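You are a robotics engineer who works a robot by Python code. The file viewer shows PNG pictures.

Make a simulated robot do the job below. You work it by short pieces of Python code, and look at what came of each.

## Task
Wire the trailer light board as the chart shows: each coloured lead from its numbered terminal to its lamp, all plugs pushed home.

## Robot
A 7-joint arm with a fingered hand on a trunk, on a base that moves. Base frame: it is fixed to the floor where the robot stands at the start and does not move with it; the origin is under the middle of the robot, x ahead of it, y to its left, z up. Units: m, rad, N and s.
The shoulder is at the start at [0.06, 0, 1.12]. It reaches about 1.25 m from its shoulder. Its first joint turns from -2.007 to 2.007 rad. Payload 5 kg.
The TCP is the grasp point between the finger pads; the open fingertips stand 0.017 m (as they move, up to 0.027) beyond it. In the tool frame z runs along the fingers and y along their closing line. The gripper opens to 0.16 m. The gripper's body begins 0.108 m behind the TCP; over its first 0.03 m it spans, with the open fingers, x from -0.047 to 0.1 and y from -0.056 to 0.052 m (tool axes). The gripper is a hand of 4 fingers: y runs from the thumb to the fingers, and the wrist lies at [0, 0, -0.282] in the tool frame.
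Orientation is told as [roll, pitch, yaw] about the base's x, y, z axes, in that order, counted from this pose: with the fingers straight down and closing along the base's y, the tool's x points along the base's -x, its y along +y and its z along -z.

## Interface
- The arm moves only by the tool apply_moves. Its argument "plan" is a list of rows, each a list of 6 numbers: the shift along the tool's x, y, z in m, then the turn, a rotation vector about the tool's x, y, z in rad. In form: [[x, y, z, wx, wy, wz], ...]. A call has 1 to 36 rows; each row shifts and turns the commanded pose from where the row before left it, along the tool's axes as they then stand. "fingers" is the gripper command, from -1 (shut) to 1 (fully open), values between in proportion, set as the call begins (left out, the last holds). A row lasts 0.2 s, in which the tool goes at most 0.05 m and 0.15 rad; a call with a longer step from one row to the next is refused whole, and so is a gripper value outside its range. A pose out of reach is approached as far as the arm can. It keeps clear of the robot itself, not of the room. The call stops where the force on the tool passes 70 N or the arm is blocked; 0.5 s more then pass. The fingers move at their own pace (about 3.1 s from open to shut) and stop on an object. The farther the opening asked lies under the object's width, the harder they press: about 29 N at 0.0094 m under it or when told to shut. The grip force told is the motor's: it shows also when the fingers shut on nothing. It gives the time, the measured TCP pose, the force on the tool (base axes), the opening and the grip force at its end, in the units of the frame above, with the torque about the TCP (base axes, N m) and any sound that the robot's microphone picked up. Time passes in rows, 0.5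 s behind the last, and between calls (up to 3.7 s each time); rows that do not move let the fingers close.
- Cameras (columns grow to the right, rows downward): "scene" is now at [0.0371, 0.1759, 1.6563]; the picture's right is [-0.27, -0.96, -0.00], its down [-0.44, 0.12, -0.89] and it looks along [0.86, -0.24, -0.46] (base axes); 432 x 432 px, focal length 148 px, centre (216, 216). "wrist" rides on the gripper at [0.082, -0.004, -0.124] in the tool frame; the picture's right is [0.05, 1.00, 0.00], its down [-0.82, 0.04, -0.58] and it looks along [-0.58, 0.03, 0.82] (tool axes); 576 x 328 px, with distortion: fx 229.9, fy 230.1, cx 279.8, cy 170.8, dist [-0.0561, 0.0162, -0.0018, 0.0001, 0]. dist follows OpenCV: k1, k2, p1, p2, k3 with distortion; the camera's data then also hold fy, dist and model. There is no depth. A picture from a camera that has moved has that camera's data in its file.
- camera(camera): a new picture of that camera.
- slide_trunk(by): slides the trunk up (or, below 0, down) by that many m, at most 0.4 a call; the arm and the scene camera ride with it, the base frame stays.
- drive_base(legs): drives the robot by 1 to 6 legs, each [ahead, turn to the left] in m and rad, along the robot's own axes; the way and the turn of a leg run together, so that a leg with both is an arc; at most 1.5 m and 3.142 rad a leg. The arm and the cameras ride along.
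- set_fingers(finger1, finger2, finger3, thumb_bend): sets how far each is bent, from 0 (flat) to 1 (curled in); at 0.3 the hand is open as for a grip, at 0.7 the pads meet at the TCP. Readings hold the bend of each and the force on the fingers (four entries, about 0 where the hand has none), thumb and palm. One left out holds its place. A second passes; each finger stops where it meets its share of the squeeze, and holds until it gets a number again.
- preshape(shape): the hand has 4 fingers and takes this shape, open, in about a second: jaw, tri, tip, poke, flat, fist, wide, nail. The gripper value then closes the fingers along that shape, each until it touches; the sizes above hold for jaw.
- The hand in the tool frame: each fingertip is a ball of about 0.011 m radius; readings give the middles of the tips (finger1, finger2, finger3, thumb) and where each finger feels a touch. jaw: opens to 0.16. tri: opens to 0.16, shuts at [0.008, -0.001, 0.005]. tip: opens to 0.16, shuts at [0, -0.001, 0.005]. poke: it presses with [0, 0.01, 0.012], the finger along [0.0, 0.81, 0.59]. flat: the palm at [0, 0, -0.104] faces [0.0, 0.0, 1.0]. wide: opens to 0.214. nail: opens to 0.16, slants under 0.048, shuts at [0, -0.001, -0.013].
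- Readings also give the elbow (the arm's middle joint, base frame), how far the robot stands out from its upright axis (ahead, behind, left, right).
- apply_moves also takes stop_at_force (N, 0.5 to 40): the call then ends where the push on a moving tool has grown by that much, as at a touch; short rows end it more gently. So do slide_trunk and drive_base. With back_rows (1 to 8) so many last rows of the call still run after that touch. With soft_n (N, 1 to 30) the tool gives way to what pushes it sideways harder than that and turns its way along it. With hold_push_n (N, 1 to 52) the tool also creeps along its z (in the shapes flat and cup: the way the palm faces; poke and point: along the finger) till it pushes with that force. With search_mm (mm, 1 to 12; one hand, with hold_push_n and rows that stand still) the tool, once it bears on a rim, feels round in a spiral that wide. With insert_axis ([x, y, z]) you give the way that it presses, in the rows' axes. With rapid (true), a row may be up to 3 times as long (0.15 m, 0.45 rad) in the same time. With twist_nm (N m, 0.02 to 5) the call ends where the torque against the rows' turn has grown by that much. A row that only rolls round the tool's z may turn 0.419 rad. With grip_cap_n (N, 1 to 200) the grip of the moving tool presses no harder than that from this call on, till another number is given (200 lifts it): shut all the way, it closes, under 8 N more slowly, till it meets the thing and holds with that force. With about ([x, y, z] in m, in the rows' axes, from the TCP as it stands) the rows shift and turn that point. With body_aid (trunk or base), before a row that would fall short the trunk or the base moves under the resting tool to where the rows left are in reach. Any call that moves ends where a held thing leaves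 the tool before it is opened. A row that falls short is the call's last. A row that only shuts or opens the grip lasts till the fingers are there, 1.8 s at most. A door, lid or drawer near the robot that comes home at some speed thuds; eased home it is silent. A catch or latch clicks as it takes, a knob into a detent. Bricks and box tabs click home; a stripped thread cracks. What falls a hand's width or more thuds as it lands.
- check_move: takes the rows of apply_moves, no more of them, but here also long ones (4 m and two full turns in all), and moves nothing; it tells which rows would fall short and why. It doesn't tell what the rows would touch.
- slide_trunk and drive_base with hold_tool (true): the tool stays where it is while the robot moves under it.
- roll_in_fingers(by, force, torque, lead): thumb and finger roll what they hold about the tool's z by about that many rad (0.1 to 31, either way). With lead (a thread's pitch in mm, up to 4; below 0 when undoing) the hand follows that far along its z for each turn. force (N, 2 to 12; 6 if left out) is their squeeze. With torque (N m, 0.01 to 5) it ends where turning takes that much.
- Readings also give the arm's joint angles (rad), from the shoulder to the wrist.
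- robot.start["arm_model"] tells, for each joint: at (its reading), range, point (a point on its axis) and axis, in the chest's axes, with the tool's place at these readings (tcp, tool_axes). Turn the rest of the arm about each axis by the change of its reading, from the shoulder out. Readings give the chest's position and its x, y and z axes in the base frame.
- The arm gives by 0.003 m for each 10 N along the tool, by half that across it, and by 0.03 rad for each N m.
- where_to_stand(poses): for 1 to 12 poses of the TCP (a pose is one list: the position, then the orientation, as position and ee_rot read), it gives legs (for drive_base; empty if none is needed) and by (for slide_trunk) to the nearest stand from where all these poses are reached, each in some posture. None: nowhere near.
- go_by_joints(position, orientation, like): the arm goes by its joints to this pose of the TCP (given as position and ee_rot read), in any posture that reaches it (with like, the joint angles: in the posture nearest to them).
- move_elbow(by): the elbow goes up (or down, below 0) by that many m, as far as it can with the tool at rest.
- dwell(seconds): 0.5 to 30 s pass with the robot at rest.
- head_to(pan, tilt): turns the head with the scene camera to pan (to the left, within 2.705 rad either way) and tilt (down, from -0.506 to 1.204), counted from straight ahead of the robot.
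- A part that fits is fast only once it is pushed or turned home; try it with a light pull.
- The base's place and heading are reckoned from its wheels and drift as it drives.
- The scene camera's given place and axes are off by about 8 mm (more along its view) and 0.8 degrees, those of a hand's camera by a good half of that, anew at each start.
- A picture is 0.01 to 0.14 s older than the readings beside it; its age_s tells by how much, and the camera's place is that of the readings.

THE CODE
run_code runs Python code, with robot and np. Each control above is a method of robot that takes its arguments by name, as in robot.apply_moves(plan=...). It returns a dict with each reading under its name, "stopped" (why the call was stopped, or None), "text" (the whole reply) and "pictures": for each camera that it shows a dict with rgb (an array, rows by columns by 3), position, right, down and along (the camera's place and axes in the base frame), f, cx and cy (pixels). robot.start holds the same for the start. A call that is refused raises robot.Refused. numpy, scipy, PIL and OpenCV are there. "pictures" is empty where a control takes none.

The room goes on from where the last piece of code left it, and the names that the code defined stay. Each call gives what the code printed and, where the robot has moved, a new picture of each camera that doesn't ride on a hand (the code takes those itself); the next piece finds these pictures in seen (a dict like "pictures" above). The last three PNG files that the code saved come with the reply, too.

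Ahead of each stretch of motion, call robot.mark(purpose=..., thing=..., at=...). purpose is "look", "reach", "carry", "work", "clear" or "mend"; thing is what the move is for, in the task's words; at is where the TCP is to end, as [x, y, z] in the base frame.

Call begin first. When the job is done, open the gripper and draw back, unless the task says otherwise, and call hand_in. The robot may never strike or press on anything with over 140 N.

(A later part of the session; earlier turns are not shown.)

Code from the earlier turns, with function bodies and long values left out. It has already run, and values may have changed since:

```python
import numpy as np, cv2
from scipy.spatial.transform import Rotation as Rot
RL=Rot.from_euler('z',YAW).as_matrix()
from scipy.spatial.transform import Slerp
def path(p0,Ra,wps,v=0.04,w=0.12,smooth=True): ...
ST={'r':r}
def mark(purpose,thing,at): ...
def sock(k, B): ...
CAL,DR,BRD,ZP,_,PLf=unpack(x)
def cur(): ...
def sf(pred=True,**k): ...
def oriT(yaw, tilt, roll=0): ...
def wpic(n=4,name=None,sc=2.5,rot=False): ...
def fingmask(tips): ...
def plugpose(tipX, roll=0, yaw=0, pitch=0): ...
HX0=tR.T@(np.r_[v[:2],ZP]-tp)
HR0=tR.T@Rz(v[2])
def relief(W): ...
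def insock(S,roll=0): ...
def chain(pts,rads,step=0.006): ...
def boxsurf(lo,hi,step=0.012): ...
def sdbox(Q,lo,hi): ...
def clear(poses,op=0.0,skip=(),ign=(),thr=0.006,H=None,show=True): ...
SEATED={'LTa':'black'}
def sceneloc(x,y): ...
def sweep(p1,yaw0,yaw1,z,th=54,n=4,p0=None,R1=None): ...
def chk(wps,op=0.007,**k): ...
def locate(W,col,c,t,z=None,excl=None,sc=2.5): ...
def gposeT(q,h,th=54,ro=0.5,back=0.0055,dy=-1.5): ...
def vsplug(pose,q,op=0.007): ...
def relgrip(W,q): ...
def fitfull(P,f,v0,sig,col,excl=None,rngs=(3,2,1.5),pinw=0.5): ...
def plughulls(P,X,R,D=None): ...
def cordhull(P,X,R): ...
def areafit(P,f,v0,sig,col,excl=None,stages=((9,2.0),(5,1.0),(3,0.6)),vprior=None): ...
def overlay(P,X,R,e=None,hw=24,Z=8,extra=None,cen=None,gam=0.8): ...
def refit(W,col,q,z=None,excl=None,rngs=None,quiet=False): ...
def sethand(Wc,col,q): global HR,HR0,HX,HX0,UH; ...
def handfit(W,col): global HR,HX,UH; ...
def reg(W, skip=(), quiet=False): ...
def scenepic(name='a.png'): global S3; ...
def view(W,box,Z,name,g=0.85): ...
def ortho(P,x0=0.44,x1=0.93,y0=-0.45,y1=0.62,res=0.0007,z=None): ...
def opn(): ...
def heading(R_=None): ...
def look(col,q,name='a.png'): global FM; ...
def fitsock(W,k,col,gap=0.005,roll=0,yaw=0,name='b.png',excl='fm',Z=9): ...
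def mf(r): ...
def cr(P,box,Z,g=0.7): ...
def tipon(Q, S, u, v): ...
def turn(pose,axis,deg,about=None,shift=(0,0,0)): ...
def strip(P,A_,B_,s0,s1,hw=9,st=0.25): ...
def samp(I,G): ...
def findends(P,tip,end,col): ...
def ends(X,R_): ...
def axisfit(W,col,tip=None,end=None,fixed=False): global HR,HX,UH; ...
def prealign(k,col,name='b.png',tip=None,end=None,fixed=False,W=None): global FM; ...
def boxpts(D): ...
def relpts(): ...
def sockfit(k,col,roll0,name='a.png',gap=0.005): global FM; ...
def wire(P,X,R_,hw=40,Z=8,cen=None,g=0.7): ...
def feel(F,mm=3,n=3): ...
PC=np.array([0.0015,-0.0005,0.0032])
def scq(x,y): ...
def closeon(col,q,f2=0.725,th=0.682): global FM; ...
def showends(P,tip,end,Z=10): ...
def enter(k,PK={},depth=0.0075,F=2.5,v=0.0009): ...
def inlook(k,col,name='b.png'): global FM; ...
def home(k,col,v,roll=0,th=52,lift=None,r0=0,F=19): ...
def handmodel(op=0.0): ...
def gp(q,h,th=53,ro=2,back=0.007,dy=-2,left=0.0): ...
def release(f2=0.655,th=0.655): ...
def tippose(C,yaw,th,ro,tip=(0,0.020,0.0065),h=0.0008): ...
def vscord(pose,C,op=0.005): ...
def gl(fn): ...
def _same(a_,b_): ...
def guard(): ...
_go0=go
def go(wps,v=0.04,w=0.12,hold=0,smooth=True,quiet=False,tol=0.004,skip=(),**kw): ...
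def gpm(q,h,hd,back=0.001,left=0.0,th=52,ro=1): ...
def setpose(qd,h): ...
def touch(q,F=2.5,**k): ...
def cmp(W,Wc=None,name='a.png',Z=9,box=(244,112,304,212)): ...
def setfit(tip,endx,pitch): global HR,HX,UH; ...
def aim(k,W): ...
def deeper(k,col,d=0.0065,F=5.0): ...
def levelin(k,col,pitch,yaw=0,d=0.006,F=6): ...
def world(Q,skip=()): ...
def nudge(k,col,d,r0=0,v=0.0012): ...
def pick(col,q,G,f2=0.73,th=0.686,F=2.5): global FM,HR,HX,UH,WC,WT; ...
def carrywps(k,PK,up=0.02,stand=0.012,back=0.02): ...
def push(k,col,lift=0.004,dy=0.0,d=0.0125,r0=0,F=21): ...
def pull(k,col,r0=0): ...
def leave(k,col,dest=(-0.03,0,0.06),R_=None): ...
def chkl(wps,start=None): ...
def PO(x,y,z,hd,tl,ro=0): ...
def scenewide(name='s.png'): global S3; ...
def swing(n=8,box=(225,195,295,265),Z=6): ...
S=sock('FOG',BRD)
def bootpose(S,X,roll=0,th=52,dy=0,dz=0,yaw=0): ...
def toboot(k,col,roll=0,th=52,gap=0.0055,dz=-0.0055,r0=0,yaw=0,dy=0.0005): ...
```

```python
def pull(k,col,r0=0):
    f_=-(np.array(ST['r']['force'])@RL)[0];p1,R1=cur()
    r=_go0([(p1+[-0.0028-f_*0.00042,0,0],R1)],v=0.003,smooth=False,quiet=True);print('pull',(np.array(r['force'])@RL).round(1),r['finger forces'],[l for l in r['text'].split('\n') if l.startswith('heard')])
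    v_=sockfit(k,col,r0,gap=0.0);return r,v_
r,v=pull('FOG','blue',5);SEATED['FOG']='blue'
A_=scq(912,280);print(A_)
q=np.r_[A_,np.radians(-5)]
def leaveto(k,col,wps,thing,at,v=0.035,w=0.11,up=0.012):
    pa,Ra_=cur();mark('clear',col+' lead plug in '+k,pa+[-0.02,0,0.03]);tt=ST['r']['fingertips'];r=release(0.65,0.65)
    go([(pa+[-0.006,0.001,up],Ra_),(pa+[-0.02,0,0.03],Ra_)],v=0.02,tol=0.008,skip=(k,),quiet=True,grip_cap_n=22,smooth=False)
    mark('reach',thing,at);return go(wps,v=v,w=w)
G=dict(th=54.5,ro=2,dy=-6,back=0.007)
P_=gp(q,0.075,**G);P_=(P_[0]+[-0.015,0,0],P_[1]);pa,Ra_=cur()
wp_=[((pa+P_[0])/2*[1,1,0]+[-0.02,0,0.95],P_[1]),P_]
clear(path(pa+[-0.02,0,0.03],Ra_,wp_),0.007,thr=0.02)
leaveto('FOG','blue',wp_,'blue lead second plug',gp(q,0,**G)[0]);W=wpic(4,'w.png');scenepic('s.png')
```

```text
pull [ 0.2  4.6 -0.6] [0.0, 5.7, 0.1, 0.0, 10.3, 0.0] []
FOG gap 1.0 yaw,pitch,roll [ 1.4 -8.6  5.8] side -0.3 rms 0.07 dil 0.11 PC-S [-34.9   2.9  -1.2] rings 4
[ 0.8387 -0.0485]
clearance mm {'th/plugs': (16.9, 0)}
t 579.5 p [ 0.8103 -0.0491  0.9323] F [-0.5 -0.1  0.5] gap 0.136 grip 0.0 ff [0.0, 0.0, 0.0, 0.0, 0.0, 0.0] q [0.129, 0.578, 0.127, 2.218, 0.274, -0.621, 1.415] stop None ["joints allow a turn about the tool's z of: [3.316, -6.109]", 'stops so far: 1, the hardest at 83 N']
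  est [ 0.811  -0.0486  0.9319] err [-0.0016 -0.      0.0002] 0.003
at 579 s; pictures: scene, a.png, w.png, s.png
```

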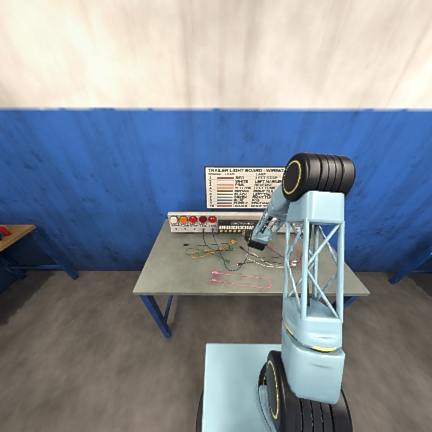

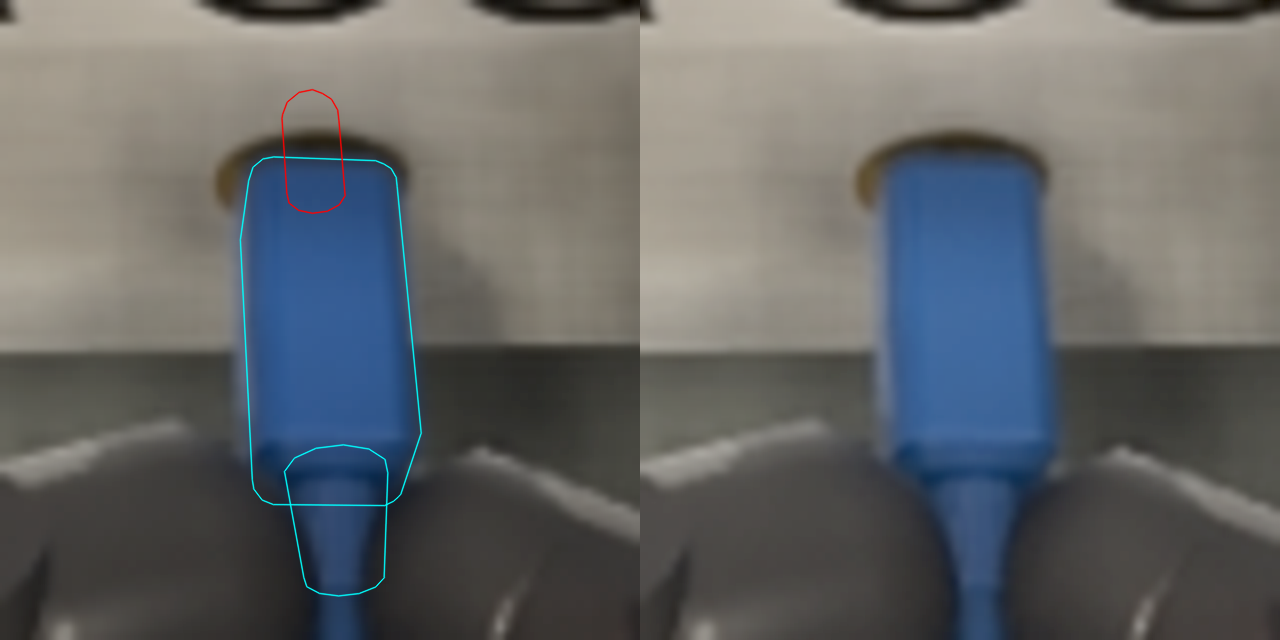

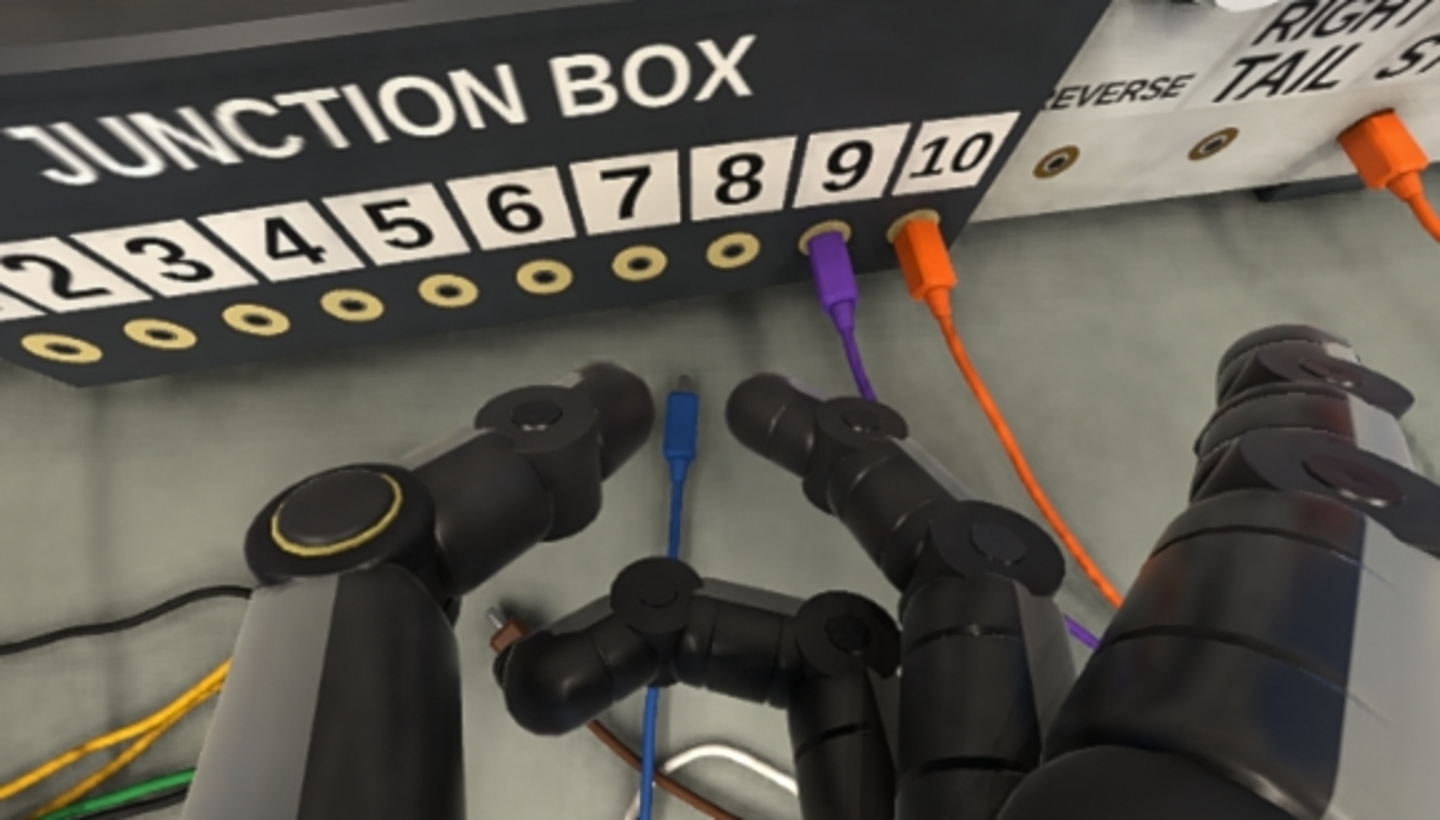

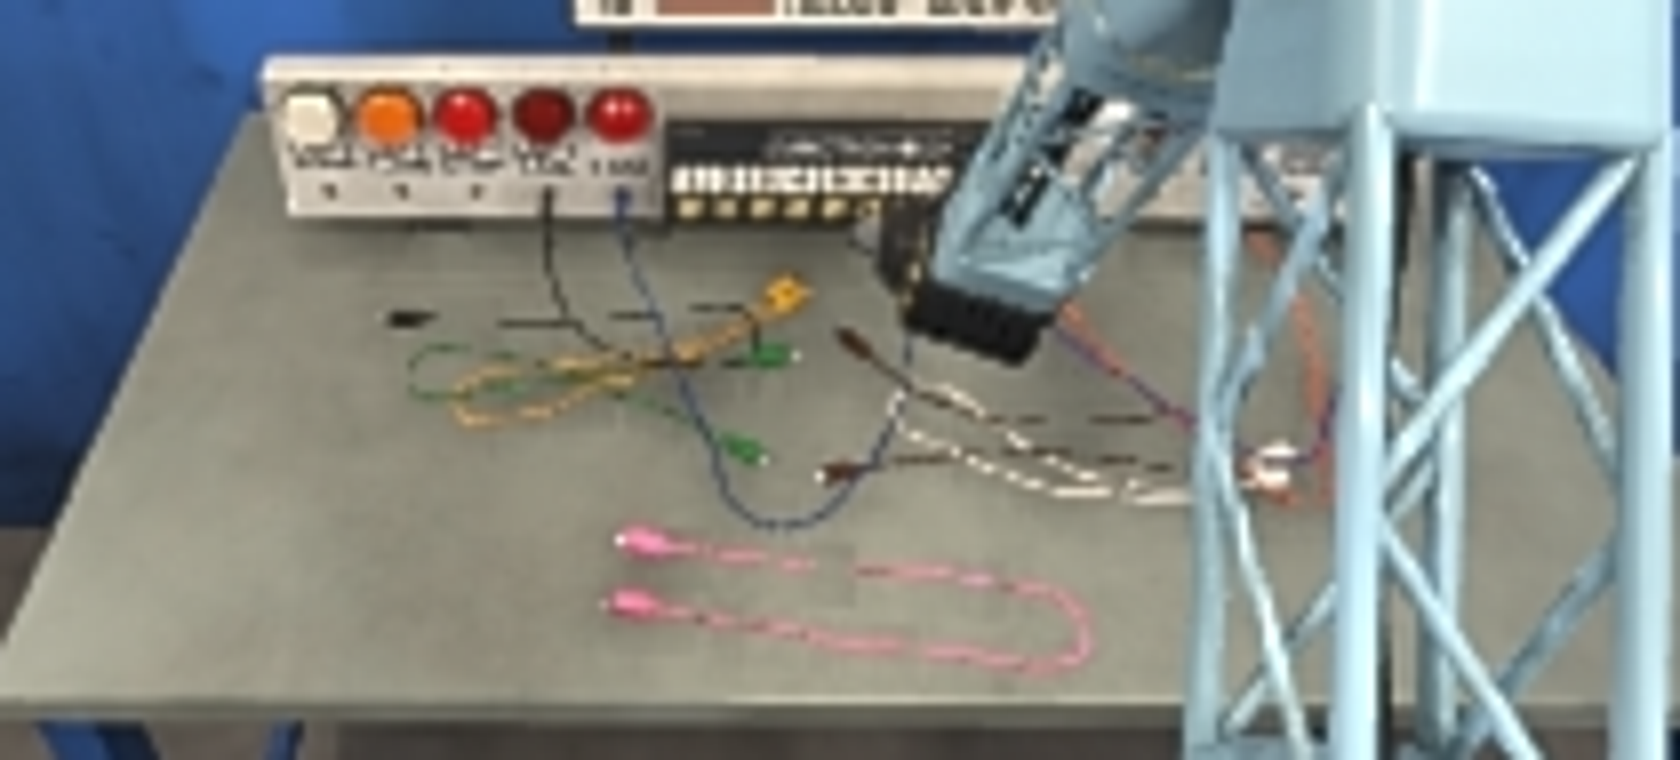

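```python
FM=fingmask(ST['r']['fingertips']);print(ST['r']['fingertips']);q,im=locate(W,'blue',(681,428),(684,378),excl=FM)
chk([gp(q,0.03,**G),gp(q,0.0,**G)],op=0.007,v=0.012)
def closeon(col,q,f2=0.73,th=0.686):
    global FM
    for i_ in range(3):
        r=sf(finger2=f2,thumb_bend=th)
        ff=r['finger forces'];tt=r['fingertips']
        if ff[1]>6.5 and tt[1][1]-tt[3][1]<0.0335:break
    FM=fingmask(r['fingertips']);Wc=wpic(6);im=sethand(Wc,col,q)
    im2=axisfit(Wc,col,*ends(HX0,HR0));return r,Wc,[im,im2]
go([gp(q,0.03,**G)],v=0.018,quiet=True)
q,r=pick('blue',q,G)
```

```text
[[0.0302, 0.1258, -0.0167], [-0.0005, 0.0196, 0.0061], [-0.0295, -0.0262, -0.0535], [-0.0002, -0.02, 0.0029]]
blue [ 0.84   -0.0479] -12.8 rms 0.07 dil 0.05
9 rows every row is in reach
clearance mm {'f2/table': (0.6, 8), 'f3/table': (3.5, 8), 'th/table': (0.3, 8)}
blue [ 0.841  -0.0498] -11.8 rms 0.12 dil 0.53
pinch: ahead, left, above table mm [-8.   1.2 18.7] hand yaw -7.0
touch 12.9 [0.1, 1.2, 0.1, 0.0, 0.0, 0.0] [ 0.1 -0.2  2.1]
t 585.5 p [ 0.8302 -0.0487  0.8569] F [0.8 0.9 2.5] gap 0.1305 grip 6.5 ff [0.1, 6.6, 0.0, 0.0, 6.9, 0.0] q [0.058, 0.752, 0.101, 2.138, 0.424, -0.74, 1.414] stop None ['mean force: [-0.08, 0.21, 2.4]', 'touch: [-, [-0.0008, 0.009, 0.0056], -, [0.0011, -0.0049, 0.0053]]', 'stops so far: 1, the hardest at 83 N']
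   [[0.0302, 0.1258, -0.0167], [-0.0003, 0.0174, 0.0055], [-0.0295, -0.0262, -0.0535], [0.0001, -0.0147, 0.0042]] [0.0, 0.67, 1.0, 0.68]
pinch: ahead, left, above table mm [-7.   3.1 12.3] hand yaw -6.0
blue [ 0.8417 -0.0525] -11.6 rms 0.08 dil 0.66
ends [273.1 125. ] [278.9 191.7] len 66.92 slide,side [-1.7  0.1] yaw,pitch [0.6 7.9]
at 585 s; pictures: scene, a.png
```

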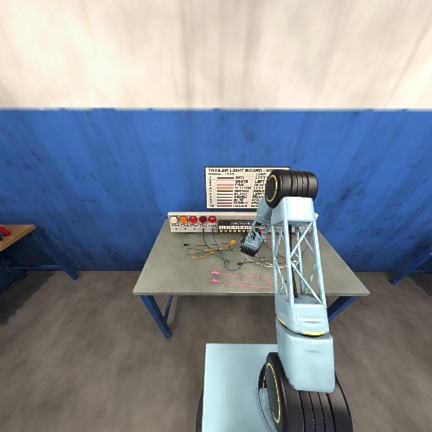

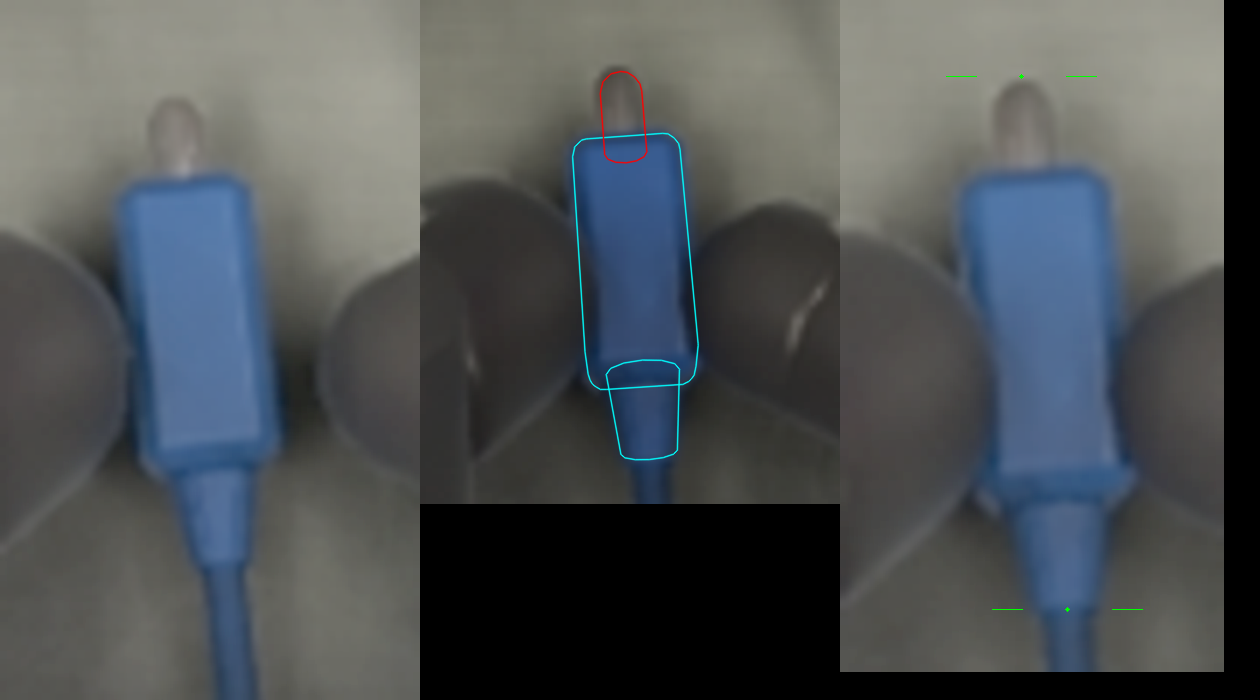

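```python
S=sock('8',BRD)
for r_ in(-12,-16,-20):
    print(r_,end=' ');clear([plugpose(S+[x_,0,0],roll=r_,pitch=1) for x_ in(-0.014,0,0.0055)],0.0,thr=0.012)
PK=dict(roll=-16,pitch=1.0);wp_=carrywps('8',PK,0.008,stand=0.014,back=0.008);chk(wp_,op=0,v=0.012,w=0.07)
mark('carry','blue lead plug to terminal 8',plugpose(S+[0.005,0,0],**PK)[0])
r=go(wp_,v=0.012,w=0.07)
W=prealign('8','blue');cmp(W)
```

```text
-12 clearance mm {'f2/box': (11.8, 2), 'f2/plugs': (2.1, 2), 'th/box': (6.4, 2)}
-16 clearance mm {'f2/box': (11.8, 2), 'f2/plugs': (3.6, 2), 'th/box': (6.4, 2)}
-20 clearance mm {'f2/box': (11.8, 2), 'f2/plugs': (5.2, 2), 'th/box': (6.4, 2)}
9 rows every row is in reach
clearance mm {'f2/table': (4.2, 0), 'f2/plugs': (8.0, 8), 'f3/table': (6.7, 0), 'th/table': (3.4, 0)}
t 587.6 p [ 0.8392 -0.0731  0.9036] F [ 0.4 -0.6 -0.1] gap 0.1303 grip 6.4 ff [0.1, 6.5, 0.0, 0.0, 6.4, 0.0] q [-0.061, 0.651, -0.07, 2.1, 0.496, -0.518, 1.051] stop None ['touch: [-, [-0.0015, 0.0089, 0.004], -, [0.0005, -0.0041, 0.0052]]', "joints allow a turn about the tool's z of: [3.491, -5.76]", 'stops so far: 1, the hardest at 83 N']
  est [ 0.8395 -0.0734  0.9038] err [-0.0005  0.0001 -0.0005] 0.0044
ends [271.8 125.8] [279.8 192.1] len 66.82 slide,side [-2.1  0.1] yaw,pitch [2.5 7.3]
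reg ['4', '5', '6', '7', '8', 'REV', 'RTa'] res 0.25 shift mm [0.8 0.9 0.2]
tip-socket mm [-14.    0.4  -1.1] yaw,pitch [ 1.7 -0.2] tilt 51.3
at 588 s; pictures: scene, b.png, a.png
```

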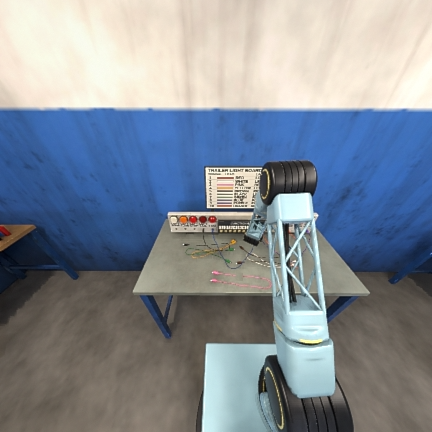

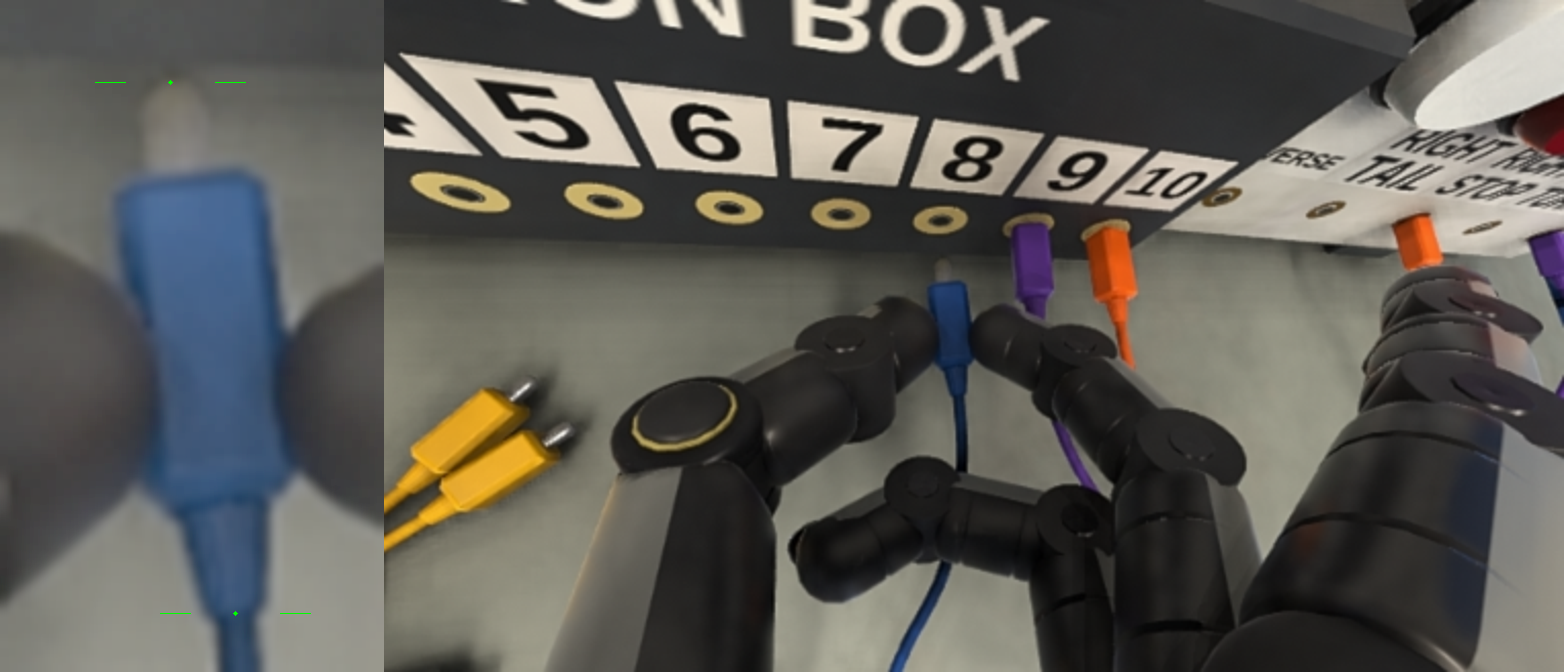

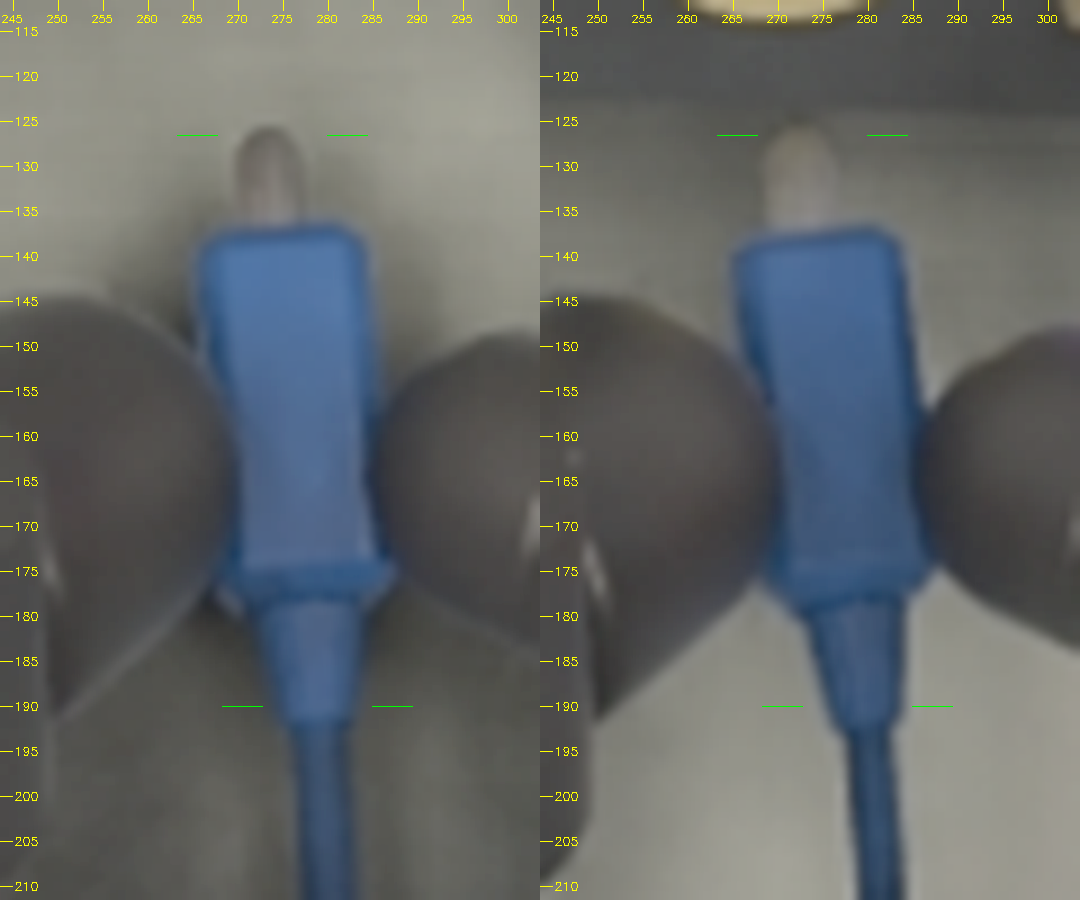

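```python
setfit(np.array([272.1,125.5]),279.8,8);aim('8',W)
mark('work','blue lead plug into terminal 8',plugpose(S+[0.005,0,0],**PK)[0])
r=enter('8',PK,depth=0.0065,F=2.8)
o_=inlook('8','blue');cmp(o_[0])
```

```text
slide,side [-2.1  0.1] yaw 2.2 (array([272.1, 125.5]), array([279.8   , 192.0779]))
reg ['4', '5', '6', '7', '8', 'REV', 'RTa'] res 0.25 shift mm [0.8 0.9 0.2]
tip-socket mm [-14.    0.3  -0.7] yaw,pitch [1.6 0.5] tilt 51.3
stopped [-1.9 -0.6 -1. ] [0.0, 6.8, 0.0, 0.0, 6.6, 0.1] tip [2.6 0.8 0.4] ['touch: [-, [0.0, 0.0093, 0.0042], -, [0.001, -0.0037, 0.0049]]']
8 gap 7.6 yaw 0.3 pitch 0.6 boot-socket [-44.2  -0.3  -0.4] rigid tip [ 3.7 -0.   0.3] boot moved px [0.3 0.9] rings 5
at 591 s; pictures: scene, b.png, a.png
```

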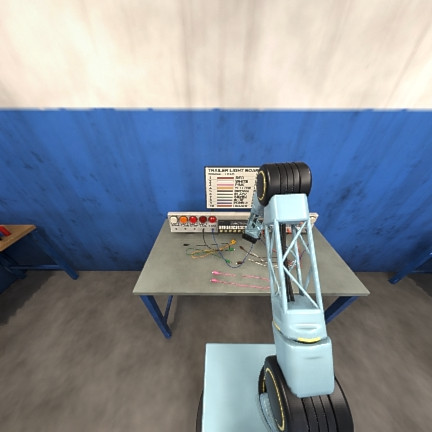

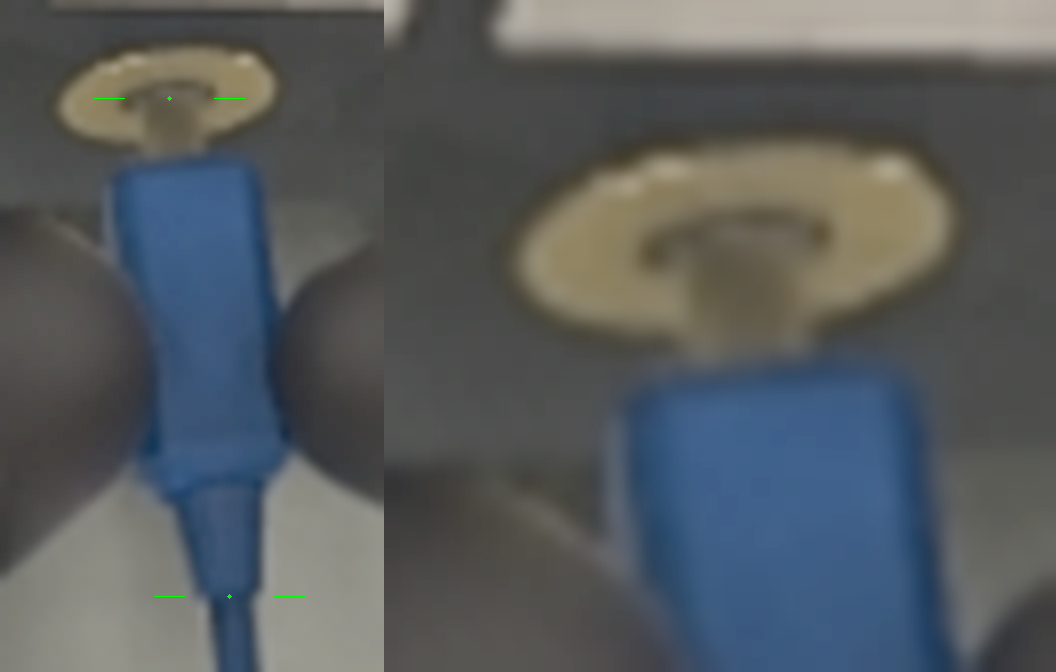

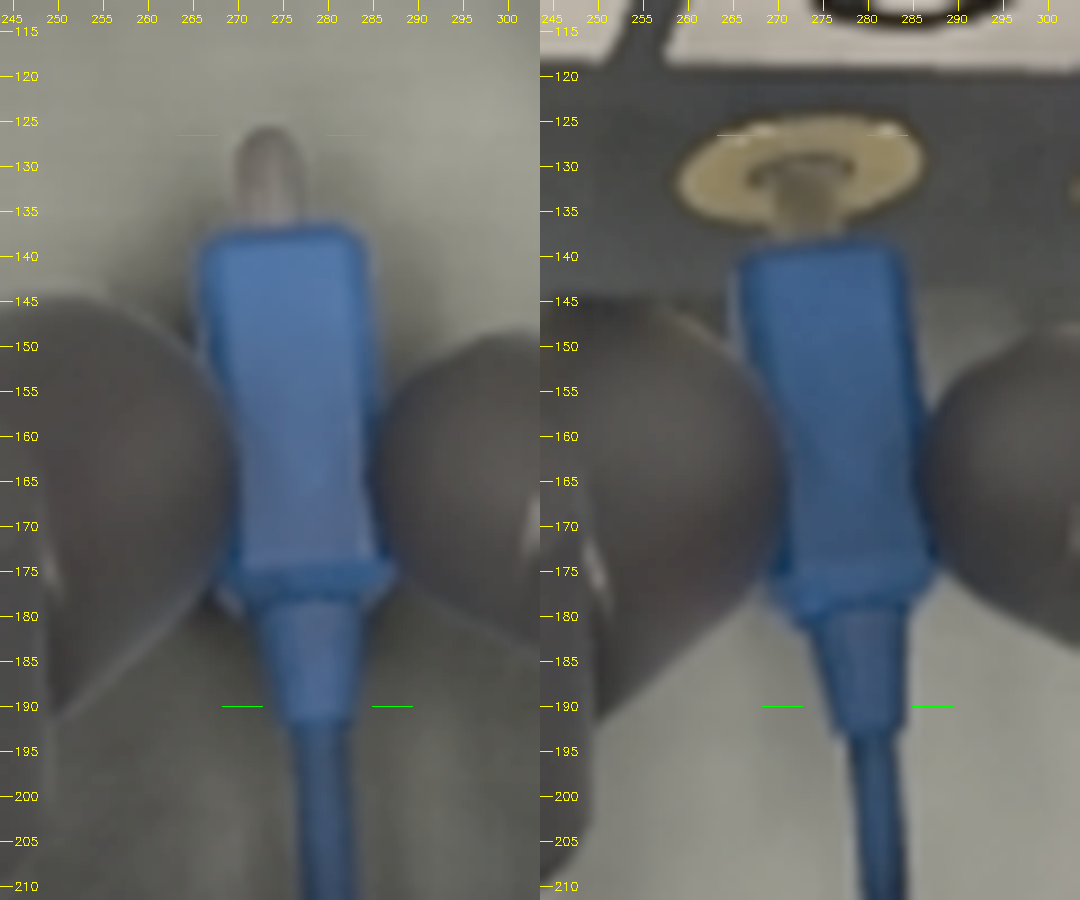

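```python
def levelin(k,col,pitch=0,yaw=0,d=0.006,F=6):
    S_=sock(k,BRD);P1=turn(turn(cur(),'y',pitch,about=S_),'z',yaw,about=S_)
    r=go([(P1[0]+[0.0008,0,0],P1[1]),(P1[0]+[d,0,0],P1[1])],v=0.0012,w=0.03,smooth=False,stop_at_force=F,quiet=True)
    print('stopped' if r['stopped'] else 'no stop',(np.array(r['force'])@RL).round(1),r['finger forces'],[l for l in r['text'].split('\n') if l.startswith(('touch','heard'))])
    o_=inlook(k,col);cmp(o_[0],name='b.png');return r,o_[2]
r,gap=levelin('8','blue',0.3,0,0.0055,5)
if gap<0.0066 and r['finger forces'][1]>2:v=toboot('8','blue',roll=-24,gap=max(gap,0.0055),dz=-0.0055,r0=-12)
```

```text
no stop [-4.7 -0.   1. ] [0.0, 6.2, 0.0, 0.0, 6.5, 0.0] ['touch: [-, [-0.0002, 0.0104, 0.0043], -, [0.0003, -0.004, 0.0041]]']
8 gap 5.9 yaw 0.8 pitch -0.6 boot-socket [-42.5  -0.6   0.4] rigid tip [6.5 0.4 1. ] boot moved px [1.5 2.4] rings 4
[-0.4  1.2 -0.4] [0.0, 1.6, 0.1, 0.1, 0.0, 0.0] 0.641 0.66
8 gap 5.3 yaw,pitch,roll [ 2.2 16.2  5.9] side -0.4 rms 0.12 dil -0.15 PC-S [-39.3   0.6  -5.7] rings 5
at 596 s; pictures: scene, b.png, a.png
```

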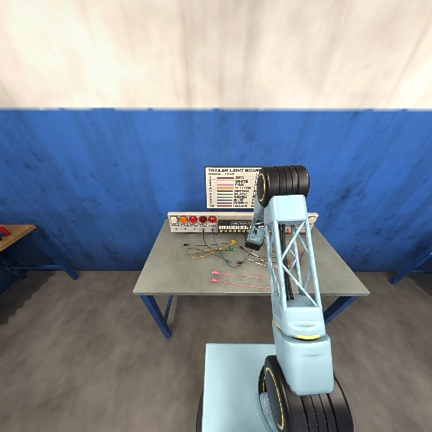

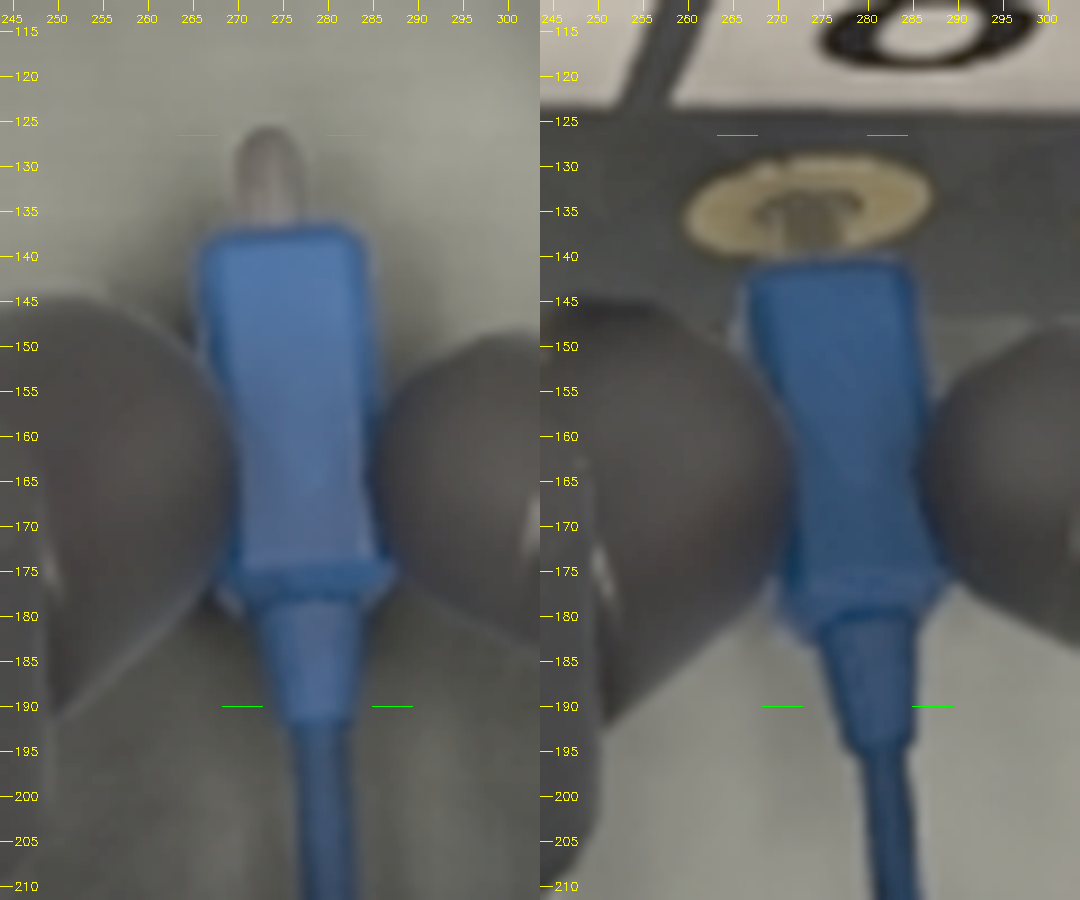

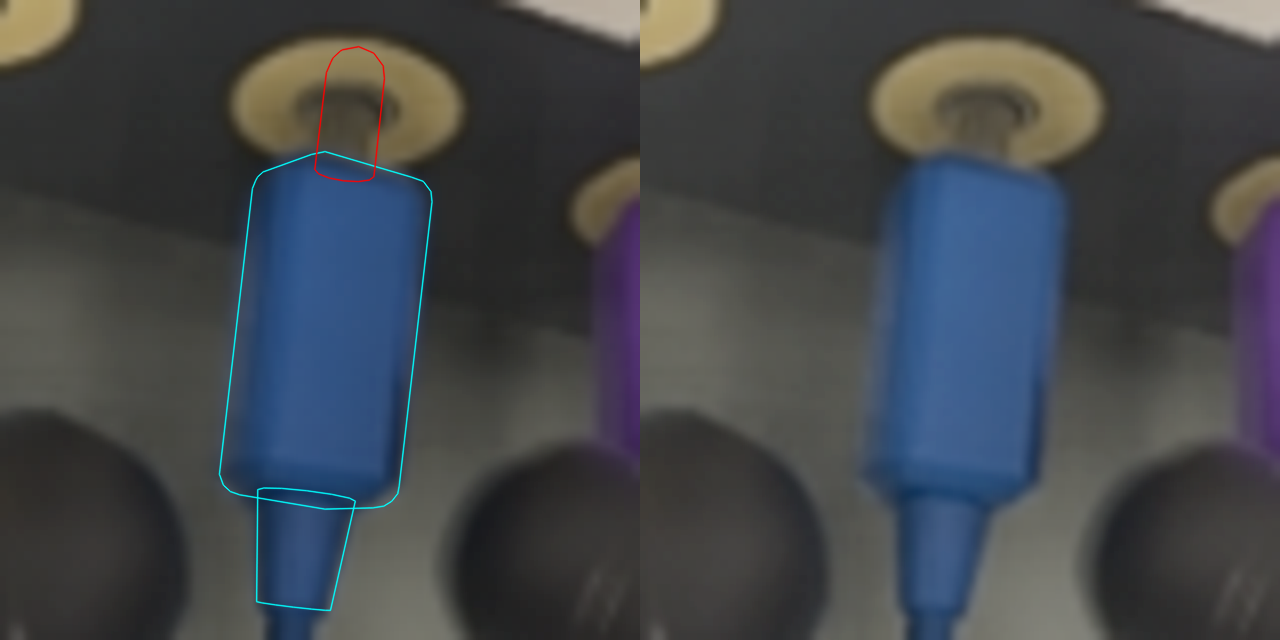

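```python
r=sf(finger2=0.745,thumb_bend=0.70)
mark('work','blue lead plug home in terminal 8',cur()[0]+[0.007,0,0.003])
r,v,snap=push('8','blue',lift=0.0046,dy=0.0008,r0=-10,d=0.0135)
```

```text
t 597.4 p [ 0.8433 -0.0749  0.8899] F [-1.5 -0.  -0.1] gap 0.1285 grip 8.3 ff [0.1, 8.0, 0.1, 0.0, 8.5, 0.0] q [-0.063, 0.702, -0.086, 2.117, 0.361, -0.642, 0.983] stop None ['mean force: [-1.12, -1.16, 0.31]', 'touch: [-, [0.0033, 0.0065, 0.0061], -, [0.0035, -0.005, 0.0091]]', 'stops so far: 1, the hardest at 83 N']
   [[0.0302, 0.1258, -0.0167], [0.0001, 0.0125, 0.0039], [-0.0295, -0.0262, -0.0535], [0.0004, -0.0129, 0.004]] [0.0, 0.7, 1.0, 0.72]
SNAP [-18.9   0.4  -1.7] [0.0, 13.3, 0.1, 0.1, 15.9, 0.0] False ['touch: [-, [0.0039, 0.0072, 0.0053], -, [0.0029, -0.006, 0.0086]]', 'heard: snap']
8 gap 1.4 yaw,pitch,roll [ -1.7  -1.2 -14.1] side 0.0 rms 0.09 dil 0.31 PC-S [-32.9   1.2  -2.2] rings 5
at 600 s; pictures: scene, a.png
```

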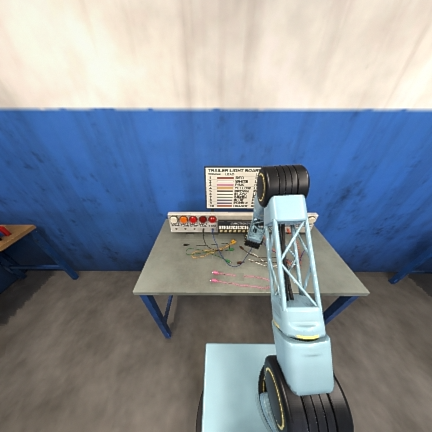

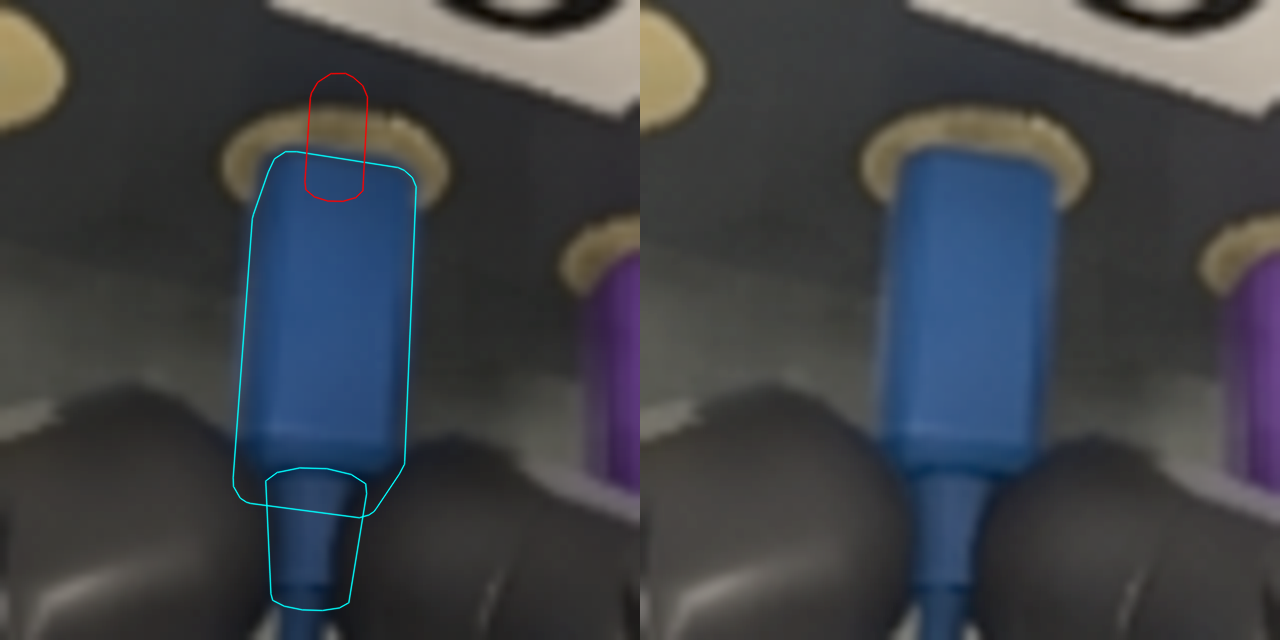

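```python
r,v=pull('8','blue',-14);SEATED['8']='blue'
wp_=[PO(.78,0.05,.99,-15,54,-6),PO(.70,.25,1.0,-45,54),PO(.665,.385,.985,-68,54)]
pa,Ra_=cur();chkl([(pa+[-0.02,0,0.03],Ra_)]+wp_)
pa,Ra_=cur();mark('clear','blue lead plug in terminal 8',pa+[-0.02,0,0.03]);r=release(0.655,0.645)
go([(pa+[-0.006,0.002,0.012],Ra_),(pa+[-0.02,0.003,0.03],Ra_)],v=0.02,tol=0.008,skip=('8',),quiet=True,grip_cap_n=22,smooth=False)
mark('look','green lead',wp_[-1][0]);go(wp_,v=0.04)
W=wpic(6,'w.png');scenepic('s.png')
```

```text
pull [ 1.8  1.9 -1.8] [0.1, 5.3, 0.0, 0.1, 7.5, 0.1] []
8 gap 1.2 yaw,pitch,roll [ -0.8   0.1 -14.7] side -0.1 rms 0.1 dil 0.32 PC-S [-34.6   1.   -1.7] rings 5
every row is in reach
t 607.0 p [0.6638 0.385  0.985 ] F [-0.7 -0.7 -0.4] gap 0.1394 grip 0.0 ff [0.0, 0.0, 0.0, 0.1, 0.1, 0.1] q [-0.785, 0.843, 0.143, 1.442, 2.264, -1.525, 0.88] stop None ["joints allow a turn about the tool's z of: [2.443, -4.014]", 'stops so far: 1, the hardest at 83 N']
  est [0.6645 0.3853 0.9852] err [-0.0012 -0.      0.    ] 0.0055
at 607 s; pictures: scene, a.png, w.png, s.png
```

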